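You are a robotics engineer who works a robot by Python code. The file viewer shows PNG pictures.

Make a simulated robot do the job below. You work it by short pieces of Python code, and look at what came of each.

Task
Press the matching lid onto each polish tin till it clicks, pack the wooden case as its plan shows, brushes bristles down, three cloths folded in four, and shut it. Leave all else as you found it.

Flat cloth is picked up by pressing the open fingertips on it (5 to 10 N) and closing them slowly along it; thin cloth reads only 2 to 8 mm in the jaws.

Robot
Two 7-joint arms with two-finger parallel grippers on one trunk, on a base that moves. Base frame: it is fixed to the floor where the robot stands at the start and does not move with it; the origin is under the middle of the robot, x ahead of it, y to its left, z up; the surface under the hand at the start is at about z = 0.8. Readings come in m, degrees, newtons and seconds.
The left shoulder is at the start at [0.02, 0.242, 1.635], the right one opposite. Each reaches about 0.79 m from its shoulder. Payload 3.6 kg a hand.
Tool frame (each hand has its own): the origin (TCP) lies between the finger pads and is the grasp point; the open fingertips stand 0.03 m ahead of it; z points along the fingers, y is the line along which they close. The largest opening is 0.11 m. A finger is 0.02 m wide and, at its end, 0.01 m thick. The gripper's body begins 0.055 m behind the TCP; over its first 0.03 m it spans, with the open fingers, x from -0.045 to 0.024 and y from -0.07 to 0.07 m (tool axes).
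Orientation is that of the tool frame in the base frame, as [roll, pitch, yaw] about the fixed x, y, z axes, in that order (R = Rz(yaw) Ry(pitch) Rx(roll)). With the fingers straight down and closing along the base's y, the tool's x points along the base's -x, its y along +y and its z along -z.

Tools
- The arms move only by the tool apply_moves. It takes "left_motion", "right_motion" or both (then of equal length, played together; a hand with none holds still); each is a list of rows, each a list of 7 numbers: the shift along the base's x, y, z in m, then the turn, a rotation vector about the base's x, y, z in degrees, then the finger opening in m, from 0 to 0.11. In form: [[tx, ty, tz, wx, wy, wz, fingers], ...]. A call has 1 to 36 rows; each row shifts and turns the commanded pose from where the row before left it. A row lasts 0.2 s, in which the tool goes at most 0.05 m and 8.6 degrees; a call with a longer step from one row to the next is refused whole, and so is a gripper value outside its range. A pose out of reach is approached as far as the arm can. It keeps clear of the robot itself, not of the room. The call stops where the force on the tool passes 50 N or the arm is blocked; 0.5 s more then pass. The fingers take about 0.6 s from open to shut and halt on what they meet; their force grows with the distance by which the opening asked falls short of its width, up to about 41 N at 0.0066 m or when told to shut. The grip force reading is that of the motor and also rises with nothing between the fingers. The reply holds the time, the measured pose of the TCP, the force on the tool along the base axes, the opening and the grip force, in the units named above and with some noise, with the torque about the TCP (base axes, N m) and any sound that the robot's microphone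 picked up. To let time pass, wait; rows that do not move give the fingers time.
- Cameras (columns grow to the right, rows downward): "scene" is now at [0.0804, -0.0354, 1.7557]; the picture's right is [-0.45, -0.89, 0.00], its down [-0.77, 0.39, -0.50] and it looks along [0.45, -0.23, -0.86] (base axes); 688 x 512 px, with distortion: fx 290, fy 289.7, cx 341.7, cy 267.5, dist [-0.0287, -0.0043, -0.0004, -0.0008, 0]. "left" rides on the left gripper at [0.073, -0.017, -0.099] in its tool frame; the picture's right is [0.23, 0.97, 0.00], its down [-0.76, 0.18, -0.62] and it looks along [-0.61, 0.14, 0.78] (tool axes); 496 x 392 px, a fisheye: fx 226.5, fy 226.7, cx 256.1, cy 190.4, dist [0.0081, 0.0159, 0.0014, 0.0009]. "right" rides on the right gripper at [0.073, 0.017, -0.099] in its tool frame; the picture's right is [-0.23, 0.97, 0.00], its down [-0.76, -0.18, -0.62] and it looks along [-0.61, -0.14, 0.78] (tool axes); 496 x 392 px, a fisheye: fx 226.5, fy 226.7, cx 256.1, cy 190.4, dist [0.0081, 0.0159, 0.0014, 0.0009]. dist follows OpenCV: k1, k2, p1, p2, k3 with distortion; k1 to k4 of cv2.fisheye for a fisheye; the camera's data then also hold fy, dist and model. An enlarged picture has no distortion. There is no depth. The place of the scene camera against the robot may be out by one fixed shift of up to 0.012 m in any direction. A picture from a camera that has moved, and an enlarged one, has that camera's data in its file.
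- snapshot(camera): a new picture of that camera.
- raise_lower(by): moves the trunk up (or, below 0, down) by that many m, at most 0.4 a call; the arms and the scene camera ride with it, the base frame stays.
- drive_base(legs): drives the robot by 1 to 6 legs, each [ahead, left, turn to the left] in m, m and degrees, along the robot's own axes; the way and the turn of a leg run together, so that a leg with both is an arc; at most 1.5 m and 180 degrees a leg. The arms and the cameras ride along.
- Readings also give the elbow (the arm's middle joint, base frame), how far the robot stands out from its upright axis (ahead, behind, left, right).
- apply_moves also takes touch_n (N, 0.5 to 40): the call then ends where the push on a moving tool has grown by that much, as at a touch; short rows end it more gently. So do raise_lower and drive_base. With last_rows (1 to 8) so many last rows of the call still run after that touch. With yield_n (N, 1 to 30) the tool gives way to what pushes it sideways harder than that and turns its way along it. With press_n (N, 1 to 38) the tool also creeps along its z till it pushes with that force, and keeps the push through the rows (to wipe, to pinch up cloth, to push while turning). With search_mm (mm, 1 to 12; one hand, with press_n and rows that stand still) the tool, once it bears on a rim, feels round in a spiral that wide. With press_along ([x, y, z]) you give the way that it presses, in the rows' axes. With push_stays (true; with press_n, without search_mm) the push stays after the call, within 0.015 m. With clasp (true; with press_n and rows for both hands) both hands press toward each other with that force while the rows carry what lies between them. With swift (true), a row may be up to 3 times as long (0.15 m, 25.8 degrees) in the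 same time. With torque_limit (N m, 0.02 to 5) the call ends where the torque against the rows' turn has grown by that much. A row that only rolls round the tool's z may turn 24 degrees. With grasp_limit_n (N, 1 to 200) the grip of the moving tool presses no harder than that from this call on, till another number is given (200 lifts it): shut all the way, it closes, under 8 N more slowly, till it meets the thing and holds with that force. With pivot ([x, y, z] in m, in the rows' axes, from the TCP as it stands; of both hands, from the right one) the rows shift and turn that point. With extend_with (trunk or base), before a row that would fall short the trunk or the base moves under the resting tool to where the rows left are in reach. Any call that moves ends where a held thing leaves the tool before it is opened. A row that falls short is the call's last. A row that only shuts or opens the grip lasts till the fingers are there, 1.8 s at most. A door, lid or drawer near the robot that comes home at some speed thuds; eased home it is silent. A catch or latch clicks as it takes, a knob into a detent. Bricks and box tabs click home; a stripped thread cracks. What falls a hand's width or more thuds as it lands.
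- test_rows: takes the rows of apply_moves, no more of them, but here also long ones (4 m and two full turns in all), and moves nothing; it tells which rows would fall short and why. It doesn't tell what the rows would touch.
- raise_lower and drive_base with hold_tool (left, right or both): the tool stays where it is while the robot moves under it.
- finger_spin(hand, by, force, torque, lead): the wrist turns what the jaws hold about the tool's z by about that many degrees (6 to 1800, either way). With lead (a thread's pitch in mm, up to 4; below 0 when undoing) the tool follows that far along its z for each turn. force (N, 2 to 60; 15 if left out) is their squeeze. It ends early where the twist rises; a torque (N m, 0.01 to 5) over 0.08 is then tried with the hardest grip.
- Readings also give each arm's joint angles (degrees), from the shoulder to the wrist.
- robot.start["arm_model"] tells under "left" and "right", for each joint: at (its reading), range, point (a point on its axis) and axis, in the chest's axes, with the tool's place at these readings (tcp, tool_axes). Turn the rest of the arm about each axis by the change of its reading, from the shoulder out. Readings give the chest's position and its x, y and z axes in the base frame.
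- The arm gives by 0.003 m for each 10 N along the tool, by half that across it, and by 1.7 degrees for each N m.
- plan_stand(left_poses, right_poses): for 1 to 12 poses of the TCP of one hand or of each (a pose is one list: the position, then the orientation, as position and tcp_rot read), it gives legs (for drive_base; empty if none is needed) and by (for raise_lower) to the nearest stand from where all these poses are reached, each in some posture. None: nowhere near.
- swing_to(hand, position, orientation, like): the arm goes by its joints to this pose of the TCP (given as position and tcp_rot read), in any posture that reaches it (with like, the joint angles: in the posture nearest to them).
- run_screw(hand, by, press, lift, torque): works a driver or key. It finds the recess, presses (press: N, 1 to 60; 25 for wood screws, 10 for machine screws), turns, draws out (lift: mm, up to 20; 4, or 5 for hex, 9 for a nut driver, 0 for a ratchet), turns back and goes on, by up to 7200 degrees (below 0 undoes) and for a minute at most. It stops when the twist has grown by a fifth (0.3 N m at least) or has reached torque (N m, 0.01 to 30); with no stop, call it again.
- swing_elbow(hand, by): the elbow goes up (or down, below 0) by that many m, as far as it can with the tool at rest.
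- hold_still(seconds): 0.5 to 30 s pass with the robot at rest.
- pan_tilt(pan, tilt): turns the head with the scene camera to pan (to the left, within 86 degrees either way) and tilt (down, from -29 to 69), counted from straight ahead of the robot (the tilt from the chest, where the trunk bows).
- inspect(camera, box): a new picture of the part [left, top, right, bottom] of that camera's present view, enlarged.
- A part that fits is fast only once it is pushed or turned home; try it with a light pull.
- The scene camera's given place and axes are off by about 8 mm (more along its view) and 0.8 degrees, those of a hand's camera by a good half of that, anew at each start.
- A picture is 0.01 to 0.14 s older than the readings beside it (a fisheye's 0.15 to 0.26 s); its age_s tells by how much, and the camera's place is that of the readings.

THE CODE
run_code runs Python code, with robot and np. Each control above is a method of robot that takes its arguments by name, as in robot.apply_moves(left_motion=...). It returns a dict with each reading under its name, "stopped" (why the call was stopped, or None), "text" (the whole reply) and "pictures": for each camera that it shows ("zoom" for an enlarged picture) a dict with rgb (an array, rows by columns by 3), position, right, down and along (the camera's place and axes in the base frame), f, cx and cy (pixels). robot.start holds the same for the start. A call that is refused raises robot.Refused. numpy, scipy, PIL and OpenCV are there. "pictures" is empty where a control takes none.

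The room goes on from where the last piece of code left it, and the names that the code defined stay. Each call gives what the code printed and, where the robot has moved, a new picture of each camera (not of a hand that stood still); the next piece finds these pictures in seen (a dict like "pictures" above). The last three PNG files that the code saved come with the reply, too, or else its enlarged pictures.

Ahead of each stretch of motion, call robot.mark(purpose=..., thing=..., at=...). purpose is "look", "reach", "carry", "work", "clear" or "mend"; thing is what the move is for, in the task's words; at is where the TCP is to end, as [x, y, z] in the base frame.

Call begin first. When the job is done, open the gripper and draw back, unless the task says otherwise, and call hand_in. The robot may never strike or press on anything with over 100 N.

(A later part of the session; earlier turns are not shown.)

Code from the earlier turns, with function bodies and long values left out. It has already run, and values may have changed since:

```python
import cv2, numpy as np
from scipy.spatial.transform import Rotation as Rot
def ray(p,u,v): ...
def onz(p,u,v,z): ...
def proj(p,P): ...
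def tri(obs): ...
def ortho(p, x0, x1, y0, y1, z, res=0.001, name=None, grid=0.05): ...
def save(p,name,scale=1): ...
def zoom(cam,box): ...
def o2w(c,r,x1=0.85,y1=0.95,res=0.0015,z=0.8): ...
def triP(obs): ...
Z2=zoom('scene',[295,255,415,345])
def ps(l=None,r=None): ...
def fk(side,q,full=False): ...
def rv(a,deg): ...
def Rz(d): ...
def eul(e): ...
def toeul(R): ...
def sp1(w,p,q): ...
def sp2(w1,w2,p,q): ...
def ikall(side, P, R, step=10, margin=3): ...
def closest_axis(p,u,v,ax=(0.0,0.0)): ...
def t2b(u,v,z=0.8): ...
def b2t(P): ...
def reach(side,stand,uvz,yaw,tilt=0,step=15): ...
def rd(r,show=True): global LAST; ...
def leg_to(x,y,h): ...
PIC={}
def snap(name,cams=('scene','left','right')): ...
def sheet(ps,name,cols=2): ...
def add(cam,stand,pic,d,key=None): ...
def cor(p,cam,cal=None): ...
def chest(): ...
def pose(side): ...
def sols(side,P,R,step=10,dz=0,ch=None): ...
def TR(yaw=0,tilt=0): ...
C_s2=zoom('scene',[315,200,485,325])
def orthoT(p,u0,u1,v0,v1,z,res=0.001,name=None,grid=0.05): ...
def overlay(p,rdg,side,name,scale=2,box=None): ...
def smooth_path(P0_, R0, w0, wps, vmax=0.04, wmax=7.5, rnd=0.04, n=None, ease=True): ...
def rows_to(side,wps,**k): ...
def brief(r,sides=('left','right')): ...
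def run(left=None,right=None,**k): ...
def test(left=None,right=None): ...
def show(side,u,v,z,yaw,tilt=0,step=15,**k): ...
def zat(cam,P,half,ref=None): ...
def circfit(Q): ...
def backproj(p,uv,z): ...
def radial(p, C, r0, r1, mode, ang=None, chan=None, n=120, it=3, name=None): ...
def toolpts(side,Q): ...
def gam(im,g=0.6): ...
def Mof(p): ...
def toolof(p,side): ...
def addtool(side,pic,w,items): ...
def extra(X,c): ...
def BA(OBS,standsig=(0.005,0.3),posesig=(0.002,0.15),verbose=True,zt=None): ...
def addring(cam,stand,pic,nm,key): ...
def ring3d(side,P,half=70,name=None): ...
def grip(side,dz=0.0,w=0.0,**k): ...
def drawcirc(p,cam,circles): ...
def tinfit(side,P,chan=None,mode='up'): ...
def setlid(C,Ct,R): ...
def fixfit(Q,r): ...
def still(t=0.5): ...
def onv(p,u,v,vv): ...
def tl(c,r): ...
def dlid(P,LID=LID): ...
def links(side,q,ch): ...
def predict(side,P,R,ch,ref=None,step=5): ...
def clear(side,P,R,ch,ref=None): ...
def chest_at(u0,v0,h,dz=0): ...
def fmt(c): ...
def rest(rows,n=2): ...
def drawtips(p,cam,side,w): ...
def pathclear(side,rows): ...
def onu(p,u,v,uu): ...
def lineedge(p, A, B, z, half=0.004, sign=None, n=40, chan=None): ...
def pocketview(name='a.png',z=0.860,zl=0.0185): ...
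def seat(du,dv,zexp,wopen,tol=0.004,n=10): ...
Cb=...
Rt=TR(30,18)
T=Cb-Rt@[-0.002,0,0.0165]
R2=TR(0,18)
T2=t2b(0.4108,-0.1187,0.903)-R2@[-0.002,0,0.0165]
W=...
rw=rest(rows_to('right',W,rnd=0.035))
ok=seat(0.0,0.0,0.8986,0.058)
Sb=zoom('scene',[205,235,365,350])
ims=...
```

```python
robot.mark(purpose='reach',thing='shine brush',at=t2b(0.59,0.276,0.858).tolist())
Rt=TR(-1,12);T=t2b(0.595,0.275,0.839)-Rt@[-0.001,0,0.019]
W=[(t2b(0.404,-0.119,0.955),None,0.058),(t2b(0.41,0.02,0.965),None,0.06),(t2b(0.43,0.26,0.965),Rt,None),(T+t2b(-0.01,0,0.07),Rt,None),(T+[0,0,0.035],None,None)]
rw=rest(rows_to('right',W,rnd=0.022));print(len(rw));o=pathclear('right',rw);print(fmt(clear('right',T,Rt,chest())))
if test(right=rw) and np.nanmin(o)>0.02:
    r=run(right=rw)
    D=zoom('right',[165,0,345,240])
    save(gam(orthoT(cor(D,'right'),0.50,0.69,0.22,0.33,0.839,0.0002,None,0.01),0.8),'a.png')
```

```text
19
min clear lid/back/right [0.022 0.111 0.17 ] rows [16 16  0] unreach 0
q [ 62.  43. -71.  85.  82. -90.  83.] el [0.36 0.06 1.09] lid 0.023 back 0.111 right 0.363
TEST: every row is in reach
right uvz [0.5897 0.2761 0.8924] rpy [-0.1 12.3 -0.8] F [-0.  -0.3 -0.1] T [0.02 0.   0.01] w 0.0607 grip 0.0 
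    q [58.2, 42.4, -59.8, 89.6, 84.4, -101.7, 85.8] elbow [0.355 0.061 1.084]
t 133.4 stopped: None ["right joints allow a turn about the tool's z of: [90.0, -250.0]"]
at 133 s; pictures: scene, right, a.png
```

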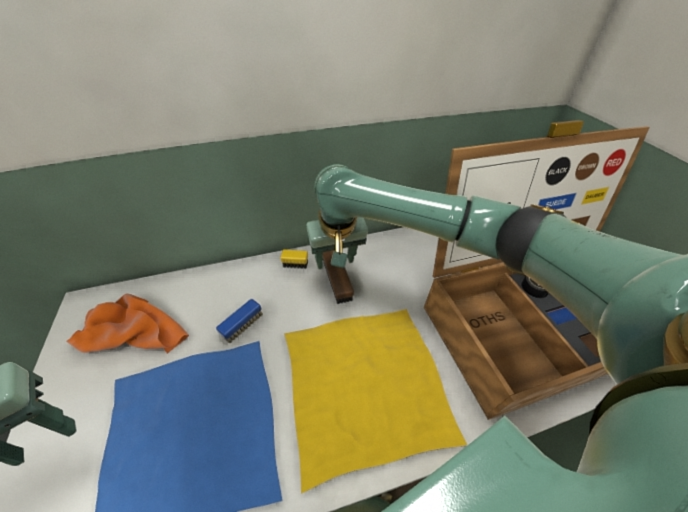

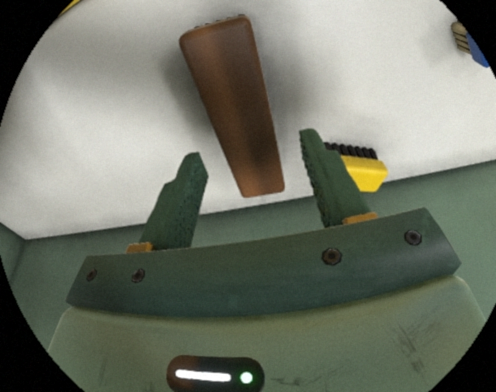

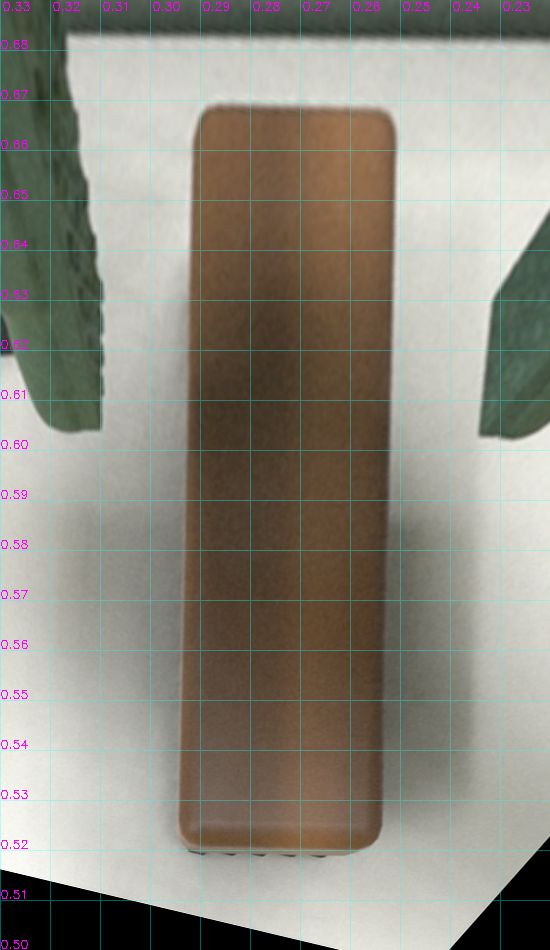

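```python
Rt=TR(-1.1,12);off=np.array([-0.001,0,0.019]);T=t2b(0.595,0.2728,0.839)-Rt@off
R2=TR(-90,12);T2=t2b(0.266,-0.1933,0.912)-R2@off
r=run(right=rows_to('right',[(T,Rt,None)],vmax=0.014))
r=grip('right')
robot.mark(purpose='carry',thing='shine brush into its slot, bristles down',at=(T2-[0,0,0.025]).tolist())
W=[(T+t2b(-0.01,0,0.06),None,None),(t2b(0.41,0.24,0.972),TR(-25,12),None),(t2b(0.36,0.02,0.975),TR(-62,12),None),(T2+[0,0,0.045],R2,None),(T2,None,None)]
rw=rest(rows_to('right',W,rnd=0.035));o=pathclear('right',rw);print(len(rw))
P,R=pose('right')
for w in rw:
    P=P+w[:3];R=Rot.from_rotvec(np.radians(w[3:6])).as_matrix()@R;e=np.array([b2t(P+R@off+R@eul([0,12,0])@[x,y,0.035]) for x in(-.075,.075) for y in(-.02,.02)]);print(e[:,0].max().round(3),e[:,1].min().round(3),e[:,2].min().round(3),end=' | ')
test(right=rw)
```

```text
right uvz [0.5907 0.2721 0.858 ] rpy [-0.2 11.8 -0.9] F [0.1 0.  0.2] T [-0.01  0.03  0.  ] w 0.0607 grip 0.0 
    q [55.3, 41.0, -60.1, 85.4, 80.2, -96.3, 81.5] elbow [0.35  0.066 1.07 ]
t 134.7 stopped: None ["right joints allow a turn about the tool's z of: [90.0, -250.0]"]
right uvz [0.5907 0.2715 0.8578] rpy [-0.2 11.8 -1.3] F [ 0.  -0.1  0.6] T [0.06 0.15 0.  ] w 0.0413 grip 40.9 
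    q [55.2, 41.0, -60.0, 85.4, 80.2, -96.3, 82.0] elbow [0.349 0.066 1.07 ]
t 135.8 stopped: None ["right joints allow a turn about the tool's z of: [90.0, -250.0]"]
min clear lid/back/right [0.021 0.113 0.131] rows [ 0  0 18] unreach 0
22
0.667 0.25 0.824 | 0.655 0.25 0.858 | 0.625 0.237 0.875 | 0.589 0.223 0.887 | 0.551 0.209 0.899 | 0.514 0.195 0.911 | 0.488 0.167 0.918 | 0.475 0.124 0.919 | 0.462 0.079 0.92 | 0.449 0.036 0.92 | 0.435 -0.007 0.921 | 0.419 -0.049 0.921 | 0.399 -0.088 0.922 | 0.377 -0.125 0.922 | 0.355 -0.161 0.922 | 0.332 -0.197 0.922 | 0.309 -0.233 0.922 | 0.289 -0.263 0.917 | 0.286 -0.268 0.891 | 0.286 -0.268 0.877 | 0.286 -0.268 0.877 | 0.286 -0.268 0.877 | TEST: every row is in reach
at 136 s; pictures: scene, right
```

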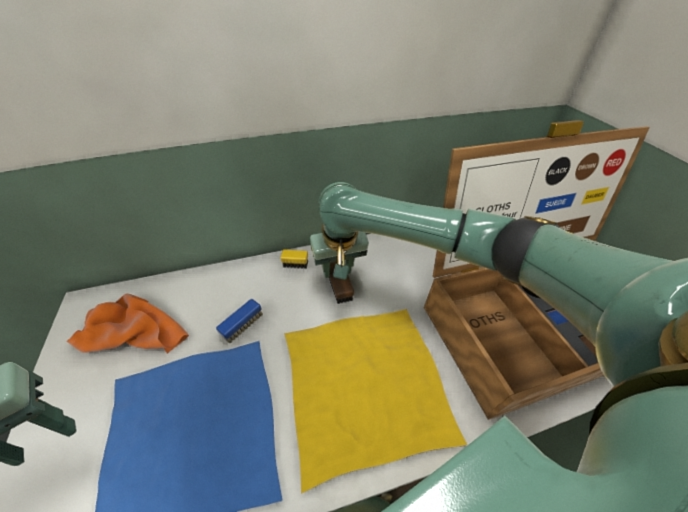

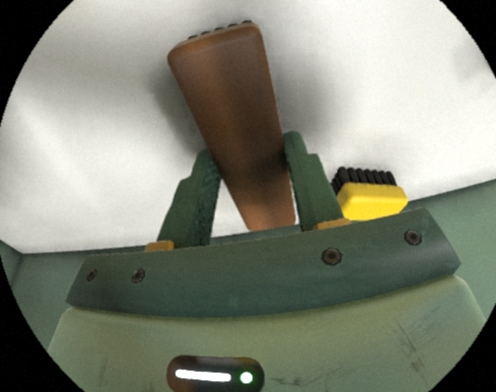

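```python
Rd=zoom('right',[325,150,420,235])
W=[(T+t2b(-0.01,0,0.06),None,None),(t2b(0.405,0.26,0.965),TR(-40,12),None),(t2b(0.365,0.08,0.975),TR(-68,12),None),(T2+[0,0,0.045],R2,None),(T2,None,None)]
rw=rest(rows_to('right',W,rnd=0.03));o=pathclear('right',rw);print(len(rw))
P,R=pose('right');m=1
for w in rw:
    P=P+w[:3];R=Rot.from_rotvec(np.radians(w[3:6])).as_matrix()@R;e=np.array([b2t(P+R@off+R@eul([0,12,0])@[x,y,z]) for x in(-.075,0,.075) for y in(-.02,.02) for z in(0,.035)]);m=min(m,dlid(e).min())
print('brush-lid',m)
if test(right=rw) and m>0.02:
    r=run(right=rw)
    D=zoom('right',[130,0,380,240]);Ss=zoom('scene',[540,270,688,380])
    a=gam(orthoT(cor(D,'right'),0.20,0.37,-0.31,-0.07,0.860,0.00025,None,0.01),0.8);b=gam(orthoT(cor(D,'right'),0.20,0.37,-0.31,-0.07,0.912,0.00025,None,0.01),0.8);sheet([a,b],'a.png',1);save(gam(Ss,.7),'b.png')
```

```text
min clear lid/back/right [0.021 0.113 0.131] rows [ 0  0 19] unreach 0
23
brush-lid 0.023492907518775513
TEST: every row is in reach
right uvz [ 0.266  -0.1889  0.9306] rpy [  0.1  11.9 -89.8] F [ 0.3 -0.4 -0.5] T [ 0.06  0.04 -0.01] w 0.0413 grip 40.6 
    q [66.8, 124.7, -101.2, 109.1, 96.5, -59.5, 109.7] elbow [ 0.044 -0.098  1.296]
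t 140.6 stopped: None ["right joints allow a turn about the tool's z of: [60.0, -280.0]"]
at 141 s; pictures: scene, right, a.png, b.png
```

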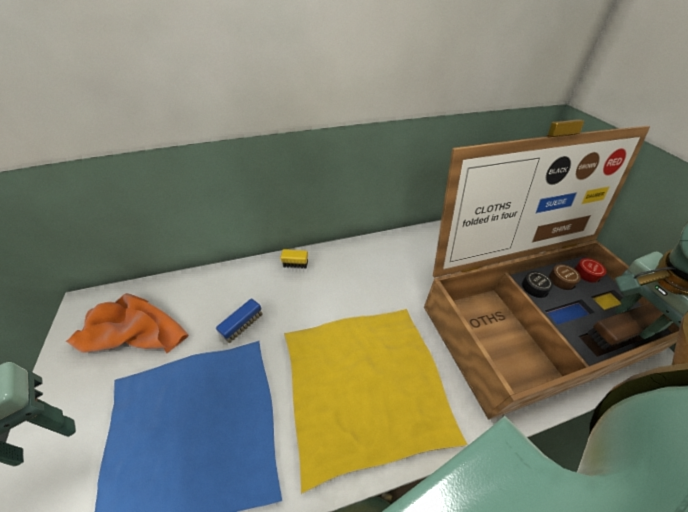

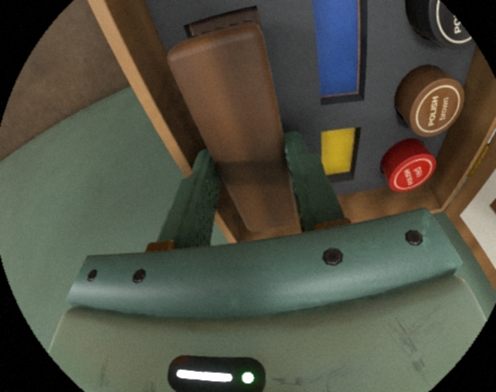

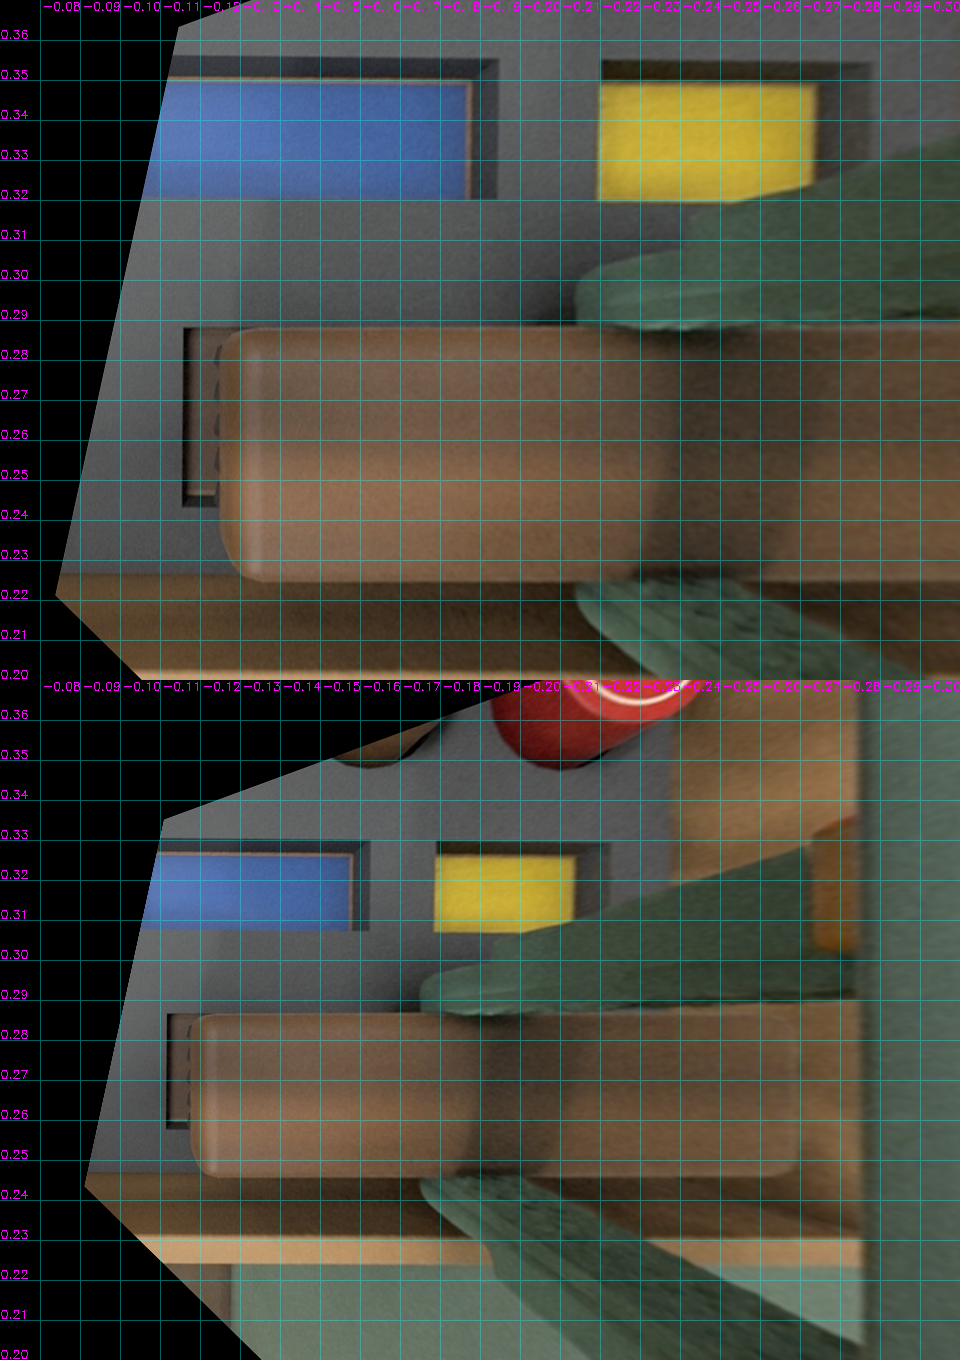

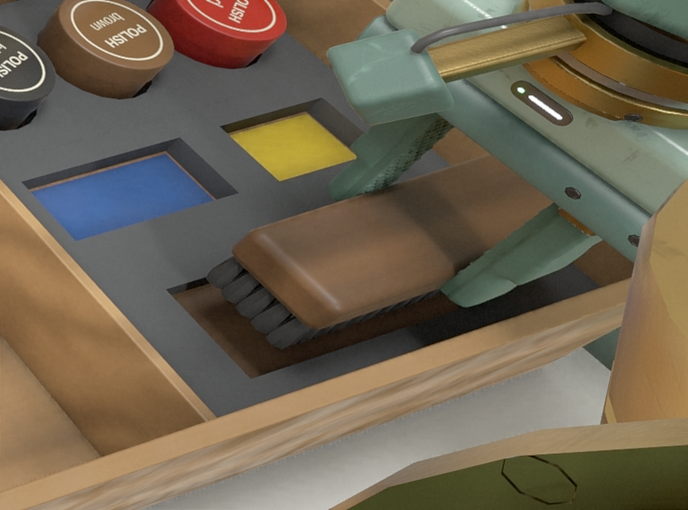

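```python
def seat(du,dv,zexp,wopen,tol=0.004,n=10,yaw=0,fast=0.004):
    d=t2b(du,dv,-fast)
    r=run(right=[[*d,0,0,yaw,0]]+[[0,0,-0.003,0,0,0,0]]*n,touch_n=3)
    z=pose('right')[0][2];print('z',z,'expected',zexp)
    if r['stopped'] and abs(z-zexp)<tol:
        P=pose('right')[0];robot.mark(purpose='clear',thing='packed item',at=(P+[0,0,0.05]).tolist())
        run(right=rest([[0,0,0,0,0,0,wopen]],1));return True
    return False
ok=seat(-0.0004,0.0015,0.905,0.0465,yaw=-0.3,n=11)
Ss=zoom('scene',[540,270,688,380])
```

```text
right uvz [ 0.2655 -0.1872  0.9031] rpy [  0.1  11.9 -89.9] F [ 0.4 -0.1  0.2] T [ 0.08  0.01 -0.03] w 0.0413 grip 41.5 
    q [66.9, 121.4, -105.7, 107.3, 92.5, -54.6, 111.2] elbow [ 0.058 -0.103  1.286]
t 143.2 stopped: stopped in row 11 (right hand): the force on the tool changed by as much as was asked; the commanded pose now lies on the row's line, as far along as the tool got ["right joints allow a turn about the tool's z of: [60.0, -280.0]", "stopped in row 11 (right hand): the force on the tool changed by as much as was asked; the commanded pose now lies on the row's line, as far along as the tool got"]
z 0.9031 expected 0.905
right uvz [ 0.2652 -0.187   0.9032] rpy [  0.1  11.9 -89.9] F [ 0.  -0.1  0.5] T [ 0.04  0.02 -0.01] w 0.0462 grip 0.0 
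    q [66.9, 121.4, -105.7, 107.3, 92.5, -54.6, 111.2] elbow [ 0.058 -0.103  1.286]
t 143.8 stopped: None ["right joints allow a turn about the tool's z of: [60.0, -280.0]"]
at 144 s; pictures: scene, right, 315_zoom.png
```

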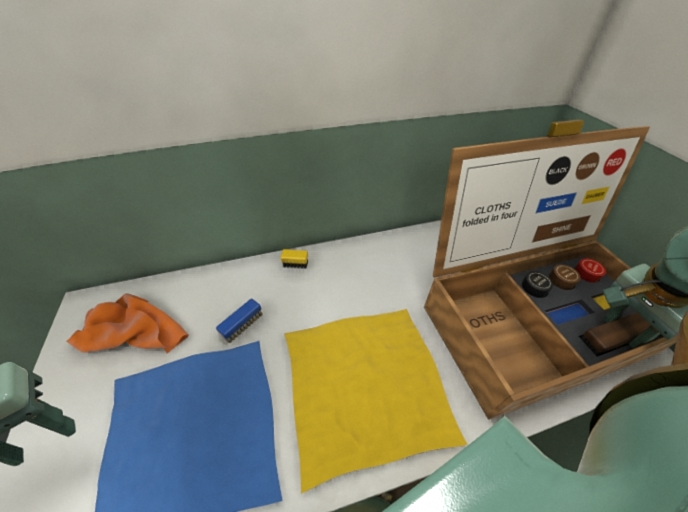

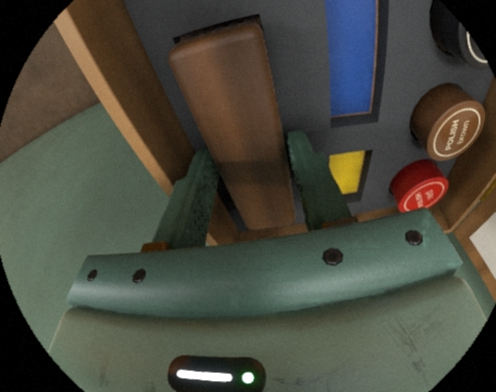

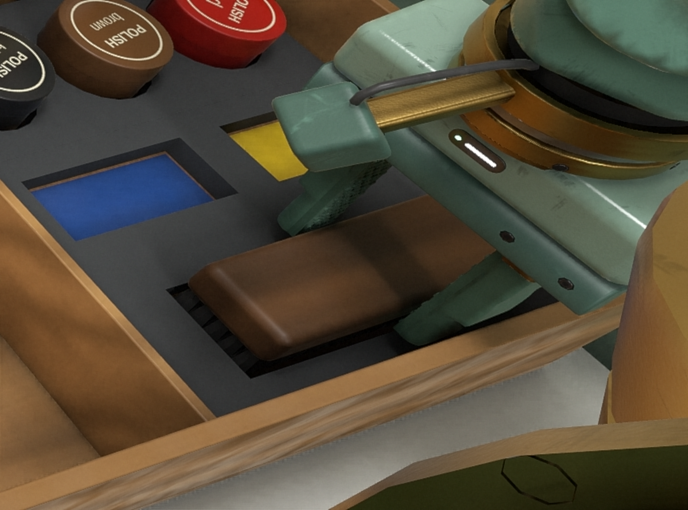

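```python
robot.mark(purpose='reach',thing='suede brush',at=t2b(0.524,0.501,0.857).tolist())
Rt=TR(-53.7,0);T=t2b(0.524,0.500,0.838)-Rt@[0,0,0.019]
W=[(t2b(0.266,-0.187,0.955),None,0.0465),(t2b(0.365,0.06,0.96),TR(-68,6),0.05),(t2b(0.41,0.26,0.955),TR(-50,2),None),(T+t2b(-0.01,-0.02,0.07),Rt,None),(T+[0,0,0.035],None,None)]
rw=rest(rows_to('right',W,rnd=0.022));print(len(rw));o=pathclear('right',rw);print(fmt(clear('right',T,Rt,chest())))
if test(right=rw) and np.nanmin(o)>0.02:
    r=run(right=rw)
    D=zoom('right',[175,30,325,220])
    save(gam(orthoT(cor(D,'right'),0.46,0.59,0.43,0.57,0.838,0.0002,None,0.01),0.8),'a.png')
```

```text
24
min clear lid/back/right [0.033 0.133 0.132] rows [ 9 21  0] unreach 0
q [  69.    9.  -77.   64.   94. -103.  153.] el [0.39 0.25 1.09] lid 0.124 back 0.133 right 0.492
TEST: every row is in reach
right uvz [0.5244 0.5008 0.8916] rpy [  0.2   0.3 -53.9] F [ 0.  -0.1  0.3] T [0.01 0.01 0.  ] w 0.0492 grip 0.0 
    q [71.2, 9.7, -75.0, 68.1, 98.1, -109.5, 157.9] elbow [0.396 0.243 1.097]
t 148.8 stopped: None ["right joints allow a turn about the tool's z of: [10.0, -330.0]"]
at 149 s; pictures: scene, right, a.png
```

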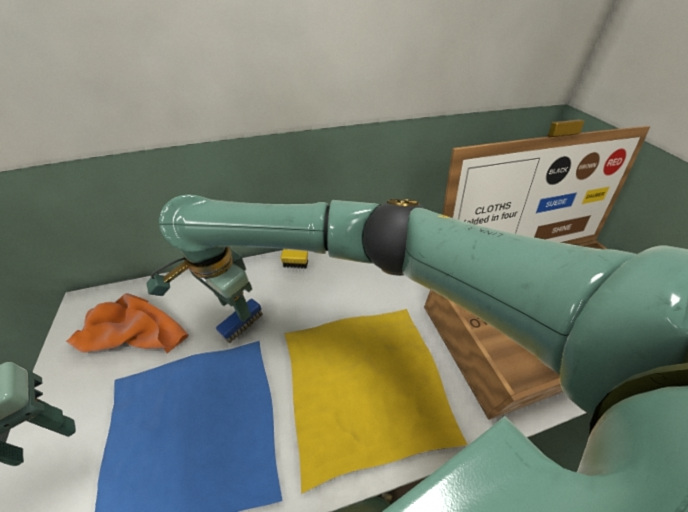

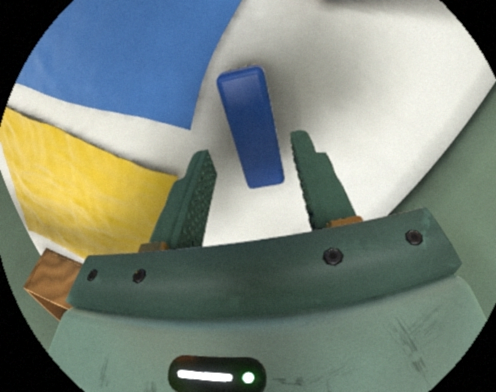

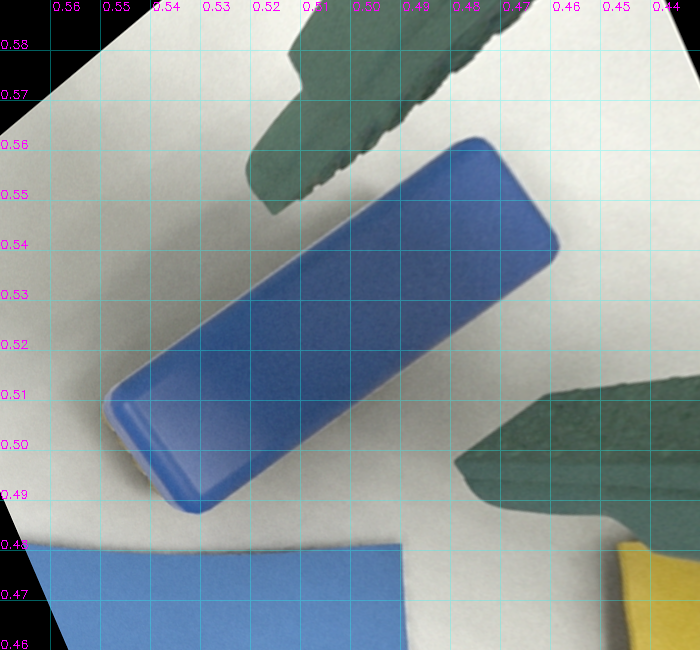

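```python
Rt=TR(-54.4,0);off=np.array([0,0,0.019]);T=t2b(0.525,0.5034,0.837)-Rt@off
R2=TR(-90.3,0);T2=t2b(0.338,-0.1448,0.909)-R2@off
r=run(right=rows_to('right',[(T,Rt,None)],vmax=0.014))
r=grip('right')
robot.mark(purpose='carry',thing='suede brush into its slot, bristles down',at=(T2-[0,0,0.025]).tolist())
W=[(T+t2b(0,0,0.06),None,None),(t2b(0.405,0.26,0.965),TR(-48,0),None),(t2b(0.365,0.06,0.975),TR(-72,0),None),(T2+[0,0,0.045],R2,None),(T2,None,None)]
rw=rest(rows_to('right',W,rnd=0.03));o=pathclear('right',rw);print(len(rw))
if test(right=rw) and np.nanmin(o)>0.02:
    r=run(right=rw)
    D=zoom('right',[130,0,380,240]);Ss=zoom('scene',[520,250,660,355])
    a=gam(orthoT(cor(D,'right'),0.28,0.40,-0.26,-0.06,0.861,0.0002,None,0.01),0.8);b=gam(orthoT(cor(D,'right'),0.28,0.40,-0.26,-0.06,0.909,0.0002,None,0.01),0.8);sheet([a,b],'a.png',1);save(gam(Ss,.7),'b.png')
```

```text
right uvz [0.5255 0.5024 0.8556] rpy [  0.    0.  -54.5] F [0.2 0.  0.3] T [0.   0.04 0.01] w 0.0492 grip 0.2 
    q [68.0, 8.0, -75.2, 63.1, 92.8, -103.8, 153.2] elbow [0.386 0.25  1.081]
t 149.9 stopped: None ["right joints allow a turn about the tool's z of: [20.0, -320.0]"]
right uvz [0.5253 0.5029 0.8559] rpy [  0.1   0.  -54.5] F [-0.5  0.   1.7] T [-0.02 -0.   -0.01] w 0.0307 grip 41.7 
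    q [68.0, 7.8, -75.2, 63.0, 92.8, -103.8, 153.3] elbow [0.386 0.251 1.081]
t 150.7 stopped: None ["right joints allow a turn about the tool's z of: [20.0, -320.0]"]
min clear lid/back/right [0.034 0.132 0.159] rows [11  0 19] unreach 0
23
TEST: every row is in reach
right uvz [ 0.3384 -0.1456  0.928 ] rpy [ -0.1   0.1 -90.1] F [ 0.1 -0.1 -0.1] T [0.03 0.02 0.01] w 0.0307 grip 40.5 
    q [63.4, 114.0, -92.6, 101.4, 115.3, -64.7, 106.0] elbow [ 0.1   -0.109  1.279]
t 155.4 stopped: None ["right joints allow a turn about the tool's z of: [70.0, -290.0]"]
at 155 s; pictures: scene, right, a.png, b.png
```

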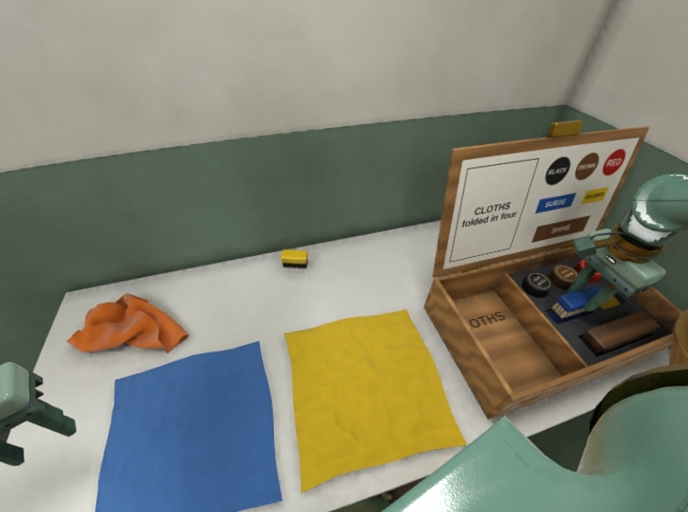

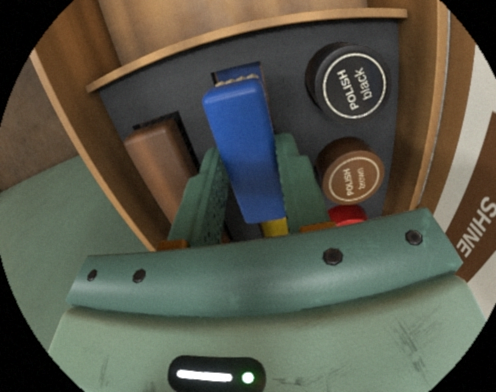

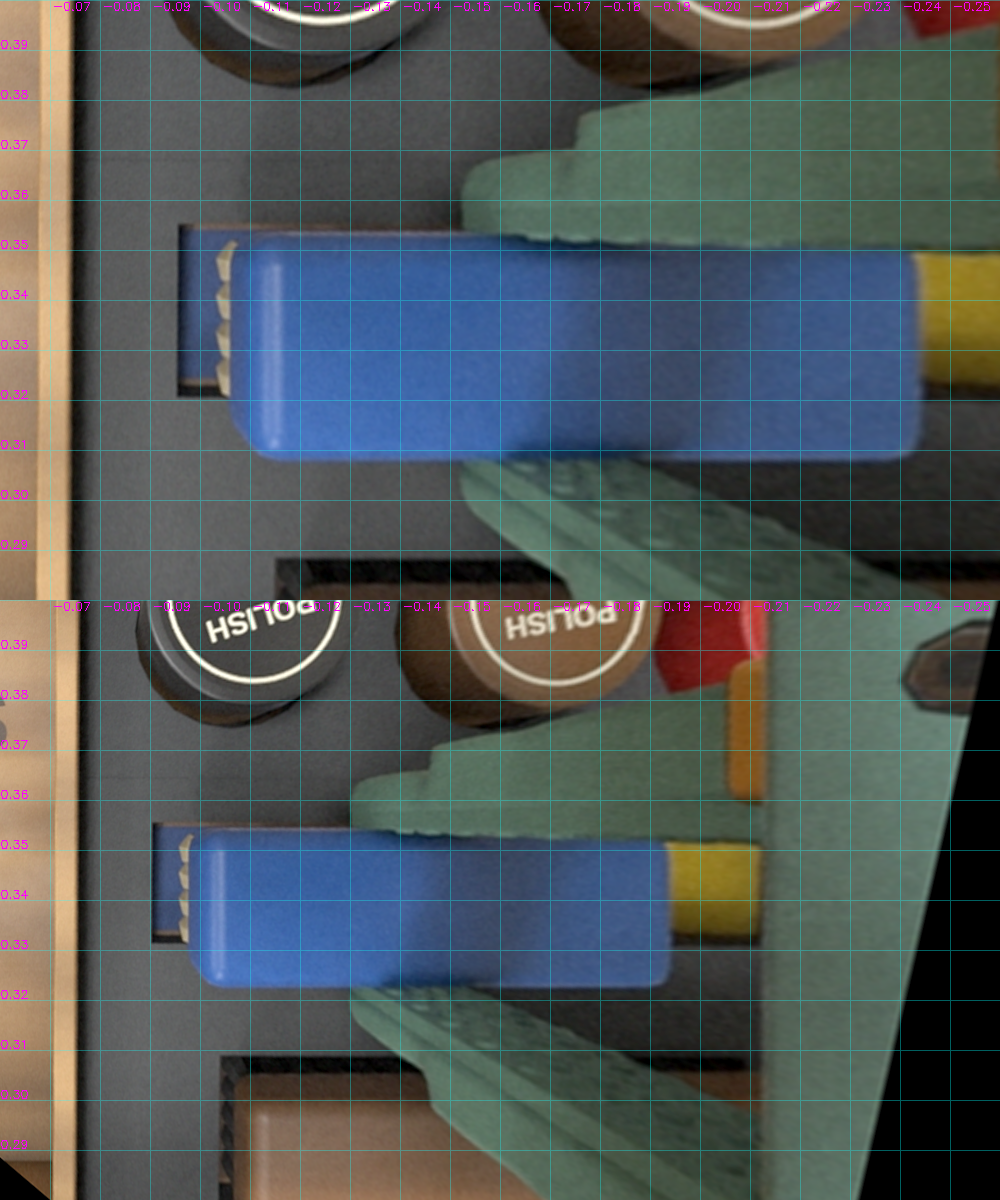

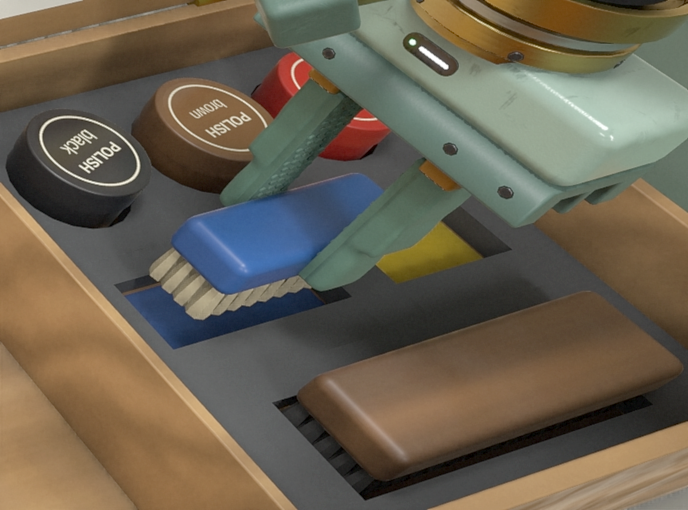

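```python
ok=seat(-0.0004,0.0022,0.9035,0.037,yaw=-0.2,n=11)
if ok:
    robot.mark(purpose='reach',thing='dauber brush',at=t2b(0.667,0.364,0.855).tolist())
    Rt=TR(-20.8,15);off=np.array([-0.002,0,0.018]);T=t2b(0.673,0.362,0.837)-Rt@off
    W=[(t2b(0.338,-0.143,0.955),None,0.037),(t2b(0.37,0.06,0.96),TR(-60,4),0.06),(t2b(0.42,0.28,0.955),TR(-35,10),0.078),(T+t2b(-0.025,0.005,0.07),Rt,None),(T+[0,0,0.035],None,None)]
    rw=rest(rows_to('right',W,rnd=0.022));print(len(rw));o=pathclear('right',rw);print(fmt(clear('right',T,Rt,chest())))
    if test(right=rw) and np.nanmin(o)>0.012:
        r=run(right=rw)
        D=zoom('right',[175,60,325,210])
        save(gam(orthoT(cor(D,'right'),0.62,0.72,0.31,0.42,0.837,0.00015,None,0.01),0.8),'a.png')
```

```text
right uvz [ 0.3379 -0.1425  0.9034] rpy [  0.    0.1 -90.1] F [ 0.1 -0.1 -0.1] T [0.01 0.02 0.  ] w 0.0307 grip 41.1 
    q [62.5, 111.5, -95.7, 100.2, 113.0, -59.7, 105.4] elbow [ 0.111 -0.11   1.272]
t 157.9 stopped: stopped in row 10 (right hand): the force on the tool changed by as much as was asked; the commanded pose now lies on the row's line, as far along as the tool got ["right joints allow a turn about the tool's z of: [70.0, -280.0]", "stopped in row 10 (right hand): the force on the tool changed by as much as was asked; the commanded pose now lies on the row's line, as far along as the tool got"]
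z 0.9034 expected 0.9035
right uvz [ 0.3375 -0.1425  0.9027] rpy [  0.    0.1 -90.1] F [ 0.2 -0.1  0.2] T [0.   0.03 0.  ] w 0.037 grip 0.0 
    q [62.4, 111.5, -95.8, 100.2, 112.9, -59.5, 105.4] elbow [ 0.111 -0.11   1.272]
t 158.7 stopped: None ["right joints allow a turn about the tool's z of: [70.0, -280.0]"]
23
min clear lid/back/right [0.033 0.018 0.162] rows [ 7 20  0] unreach 0
q [ 70.  16. -71.  48.  76. -89.  93.] el [0.4  0.21 1.1 ] lid 0.089 back 0.018 right 0.492
TEST: every row is in reach
right uvz [0.6664 0.3641 0.8893] rpy [ -0.1  14.9 -20.7] F [-0.2 -0.2  0.1] T [0.02 0.   0.02] w 0.0785 grip 0.0 
    q [70.8, 18.3, -67.1, 54.2, 77.8, -96.7, 97.0] elbow [0.401 0.195 1.104]
t 163.6 stopped: None ["right joints allow a turn about the tool's z of: [80.0, -270.0]"]
at 164 s; pictures: scene, right, a.png
```

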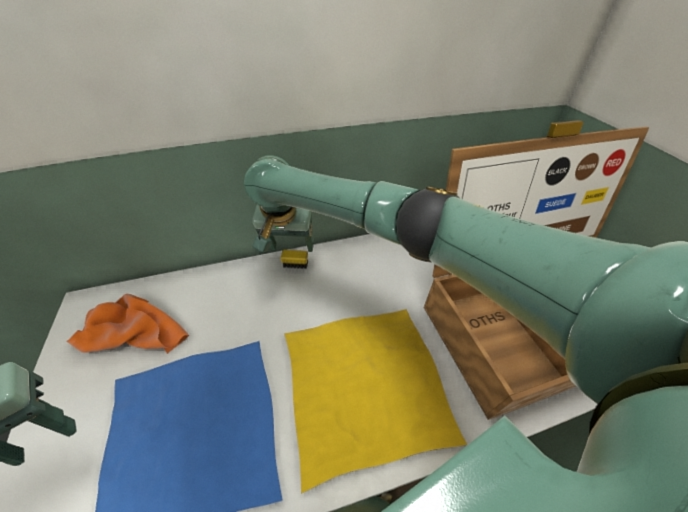

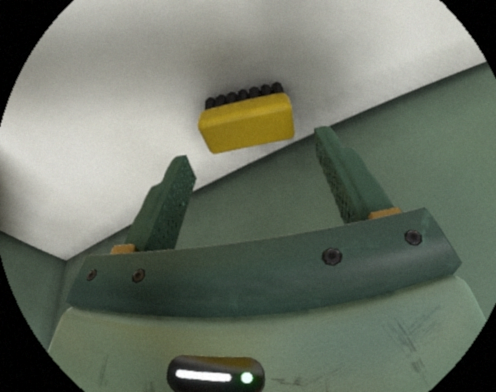

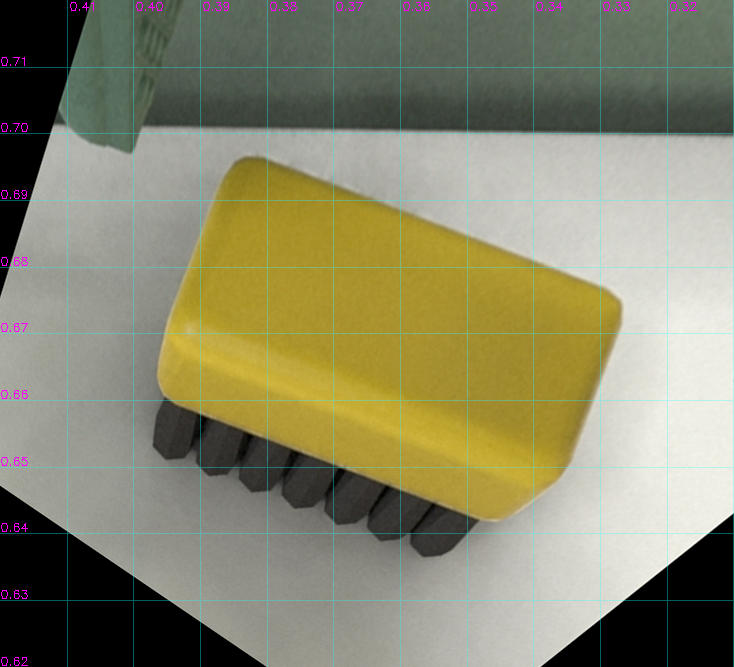

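```python
Rt=TR(-21,15);off=np.array([-0.002,0,0.018]);T=t2b(0.672,0.361,0.838)-Rt@off
R2=TR(-0.3,15);T2=t2b(0.3372,-0.2532,0.909)-R2@off
r=run(right=rows_to('right',[(T,Rt,None)],vmax=0.014))
r=grip('right')
robot.mark(purpose='carry',thing='dauber brush into its slot, bristles down',at=(T2-[0,0,0.025]).tolist())
W=[(T+t2b(-0.01,0,0.06),None,None),(t2b(0.43,0.26,0.965),TR(-12,15),None),(t2b(0.39,0.02,0.975),TR(-5,15),None),(T2+[0,0,0.045],R2,None),(T2,None,None)]
rw=rest(rows_to('right',W,rnd=0.03));o=pathclear('right',rw);print(len(rw))
if test(right=rw) and np.nanmin(o)>0.015:
    r=run(right=rw)
    D=zoom('right',[150,20,400,230]);Ss=zoom('scene',[550,250,670,340])
    a=gam(orthoT(cor(D,'right'),0.29,0.38,-0.32,-0.17,0.861,0.00017,None,0.01),0.8);b=gam(orthoT(cor(D,'right'),0.29,0.38,-0.32,-0.17,0.909,0.00017,None,0.01),0.8);sheet([a,b],'a.png',1);save(gam(Ss,.7),'b.png')
```

```text
right uvz [0.6658 0.3635 0.8545] rpy [  0.   14.9 -21.3] F [ 0.  -0.2  0.2] T [0.03 0.03 0.02] w 0.0785 grip 0.2 
    q [68.6, 16.1, -67.7, 48.7, 74.0, -90.5, 93.7] elbow [0.395 0.206 1.092]
t 164.7 stopped: None ["right joints allow a turn about the tool's z of: [80.0, -260.0]"]
right uvz [0.6668 0.3632 0.8548] rpy [  0.   14.9 -21.3] F [-0.1 -0.3  0. ] T [0.04 0.01 0.02] w 0.0637 grip 41.1 
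    q [68.7, 15.9, -67.7, 48.2, 74.0, -90.5, 93.4] elbow [0.396 0.207 1.092]
t 165.9 stopped: None ["right joints allow a turn about the tool's z of: [80.0, -260.0]"]
min clear lid/back/right [0.046 0.021 0.036] rows [ 3  0 22] unreach 0
26
TEST: every row is in reach
right uvz [ 0.3302 -0.2533  0.9256] rpy [ 0.  14.8 -0.6] F [ 0.  -0.2 -0.5] T [0.02 0.01 0.01] w 0.0637 grip 40.5 
    q [73.8, 115.7, -106.0, 80.3, 131.9, -51.1, -21.2] elbow [ 0.08  -0.11   1.261]
t 171.5 stopped: None ["right joints allow a turn about the tool's z of: [210.0, -160.0]"]
at 172 s; pictures: scene, right, a.png, b.png
```

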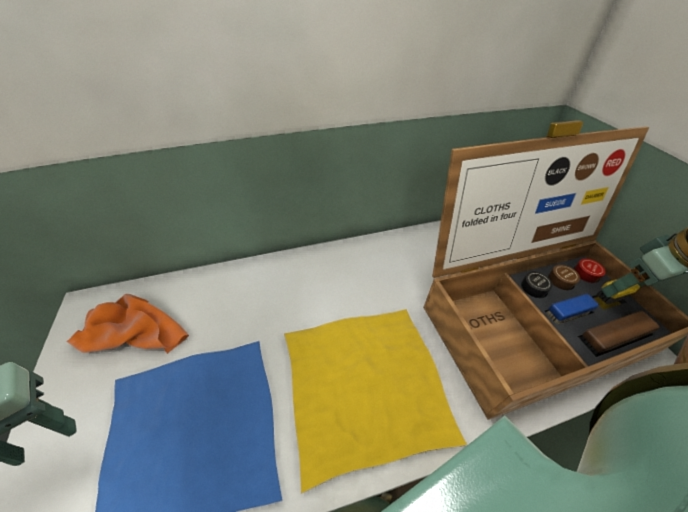

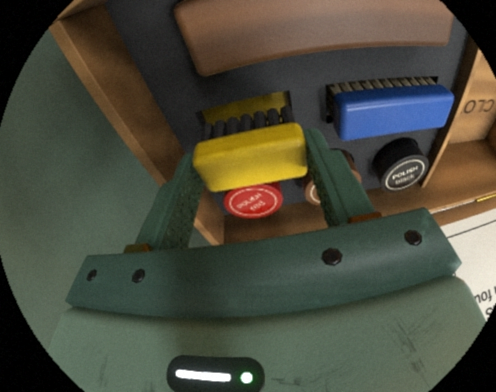

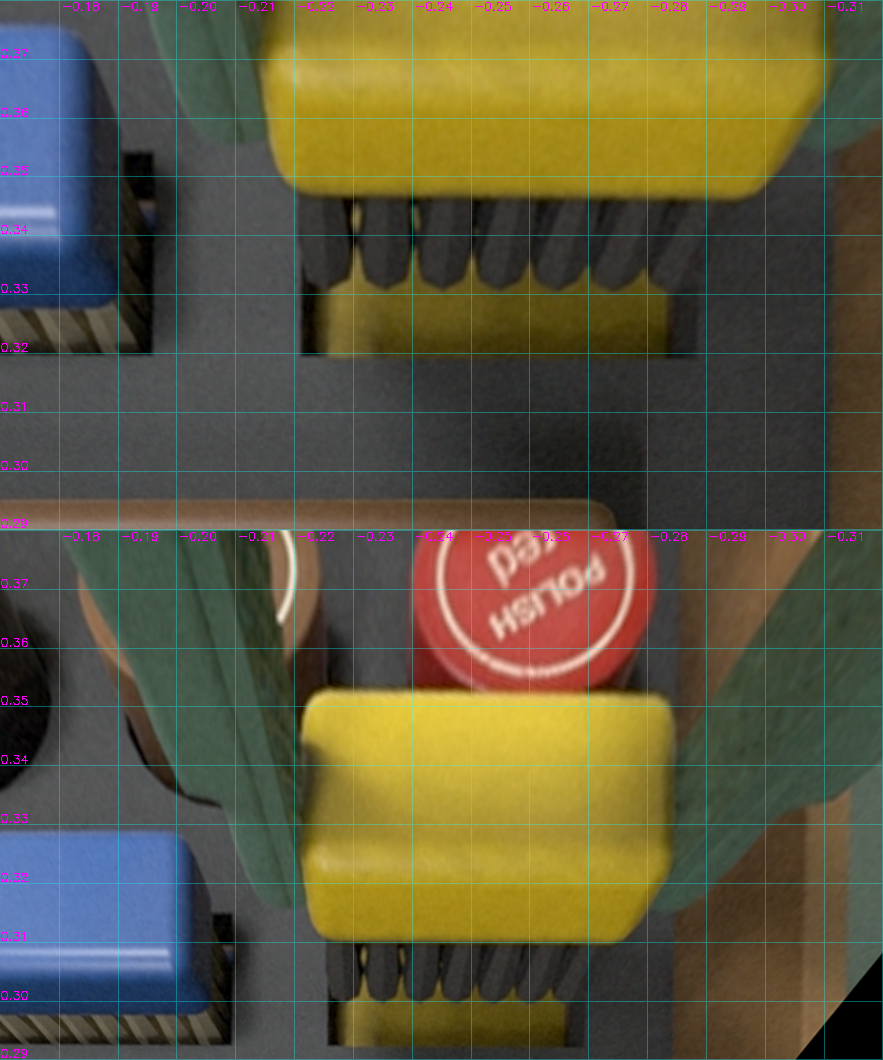

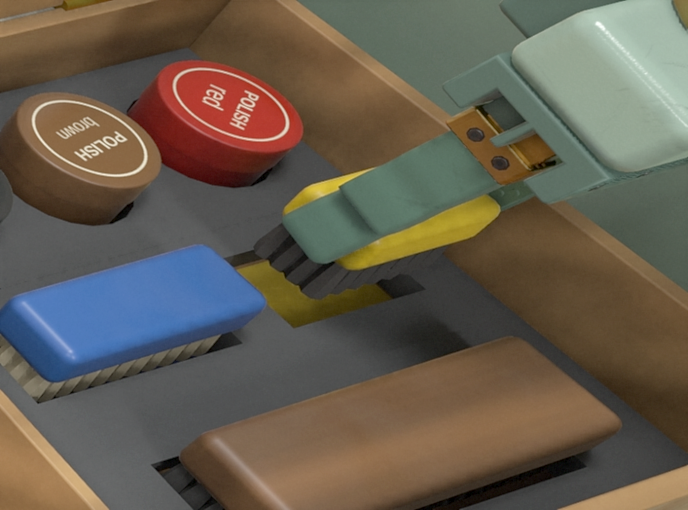

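```python
ok=seat(-0.0008,-0.0017,0.901,0.069,yaw=0.1,n=11)
Ss=zoom('scene',[520,250,680,370])
```

```text
right uvz [ 0.3299 -0.255   0.9025] rpy [ 0.1 14.8 -0.1] F [ 0.2 -0.3 -0.1] T [0.01 0.01 0.01] w 0.0637 grip 40.9 
    q [76.2, 113.2, -111.5, 77.6, 133.3, -47.8, -25.1] elbow [ 0.089 -0.112  1.25 ]
t 173.9 stopped: stopped in row 10 (right hand): the force on the tool changed by as much as was asked; the commanded pose now lies on the row's line, as far along as the tool got ["right joints allow a turn about the tool's z of: [220.0, -160.0]", "stopped in row 10 (right hand): the force on the tool changed by as much as was asked; the commanded pose now lies on the row's line, as far along as the tool got"]
z 0.9025 expected 0.901
right uvz [ 0.3292 -0.2548  0.9021] rpy [ 0.1 14.8 -0.1] F [ 0.1 -0.2 -0.2] T [0.01 0.03 0.01] w 0.0686 grip 0.0 
    q [76.2, 113.3, -111.6, 77.7, 133.3, -47.6, -25.1] elbow [ 0.089 -0.112  1.25 ]
t 174.7 stopped: None ["right joints allow a turn about the tool's z of: [220.0, -160.0]"]
at 175 s; pictures: scene, right, 343_zoom.png
```

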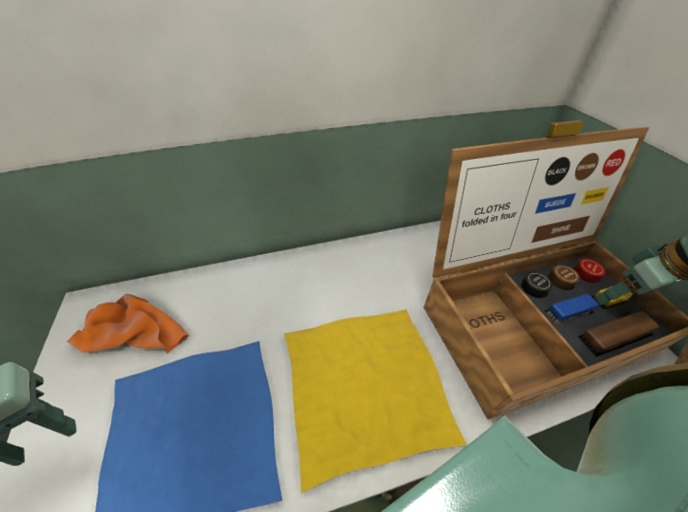

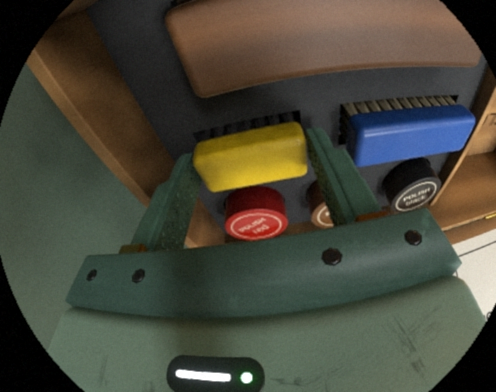

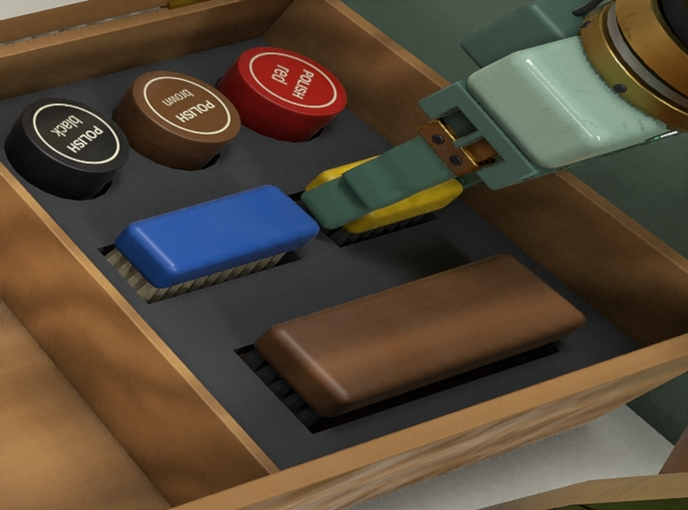

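```python
snap('B2',('scene',))
Sy=zoom('scene',[270,295,480,500])
save(orthoT(cor(Sy,'scene'),0.16,0.52,0.11,0.48,0.803,0.0005,None,0.02),'a.png')
def both(WL,WR,**k):
    n=max(len(rows_to('left',WL,**k)),len(rows_to('right',WR,**k)))
    return rows_to('left',WL,n=n,**k),rows_to('right',WR,n=n,**k)
stC=(-0.08,0.48,0);chC=chest_at(*stC)
for sd,u,v,z,y in[('right',0.33,0.213,0.832,87),('right',0.44,0.238,0.98,90),('right',0.26,0.238,0.84,90),('left',0.339,0.385,0.832,87),('left',0.44,0.41,0.98,90),('left',0.26,0.41,0.84,90),('right',0.43,0.016,0.99,90),('right',0.27,0.016,0.855,90),('right',0.336,0.52,0.832,90),('left',0.332,0.69,0.832,90)]:
    print(sd,u,v,z,fmt(clear(sd,t2b(u,v,z),TR(y),chC)))
```

```text
right 0.33 0.213 0.832 q [ 53.  54. -74. 107.  89. -95.  -5.] el [0.14 0.   1.09] lid 0.104 back 0.340 right 0.304
right 0.44 0.238 0.98 q [  71.   41.  -63.   92.  115. -124.   -1.] el [0.22 0.06 1.13] lid 0.058 back 0.232 right 0.355
right 0.26 0.238 0.84 q [ 53.  58. -81. 123.  84. -95.   5.] el [ 0.13 -0.01  1.1 ] lid 0.173 back 0.412 right 0.290
left 0.339 0.385 0.832 q [  68.   -7.  -92.   68. -147.   98.  -46.] el [0.25 0.66 1.08] lid 0.198 back 0.331 right 0.637
left 0.44 0.41 0.98 q [  89.   -7.  -89.   56. -131.  106.  -60.] el [0.29 0.65 1.19] lid 0.204 back 0.232 right 0.664
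left 0.26 0.41 0.84 q [  63.    1.  -92.   91. -157.  107.  -33.] el [0.24 0.7  1.05] lid 0.262 back 0.412 right 0.664
right 0.43 0.016 0.99 q [  64.   60.  -49.   79.  114. -122.  -35.] el [ 0.14 -0.02  1.15] lid 0.002 back 0.242 right 0.270
right 0.27 0.016 0.855 q [ 57.  84. -82. 107.  96. -72. -44.] el [ 0.03 -0.07  1.19] lid 0.129 back 0.402 right 0.231
right 0.336 0.52 0.832 q [  61.    4.  -83.   81.   88. -107.   20.] el [0.24 0.25 1.05] lid 0.230 back 0.336 right 0.530
left 0.332 0.69 0.832 q [  66.   46.  -89.  107. -144.   91.  -53.] el [0.19 0.93 1.1 ] lid 0.492 back 0.340 right 0.944
at 175 s; pictures: a.png
```

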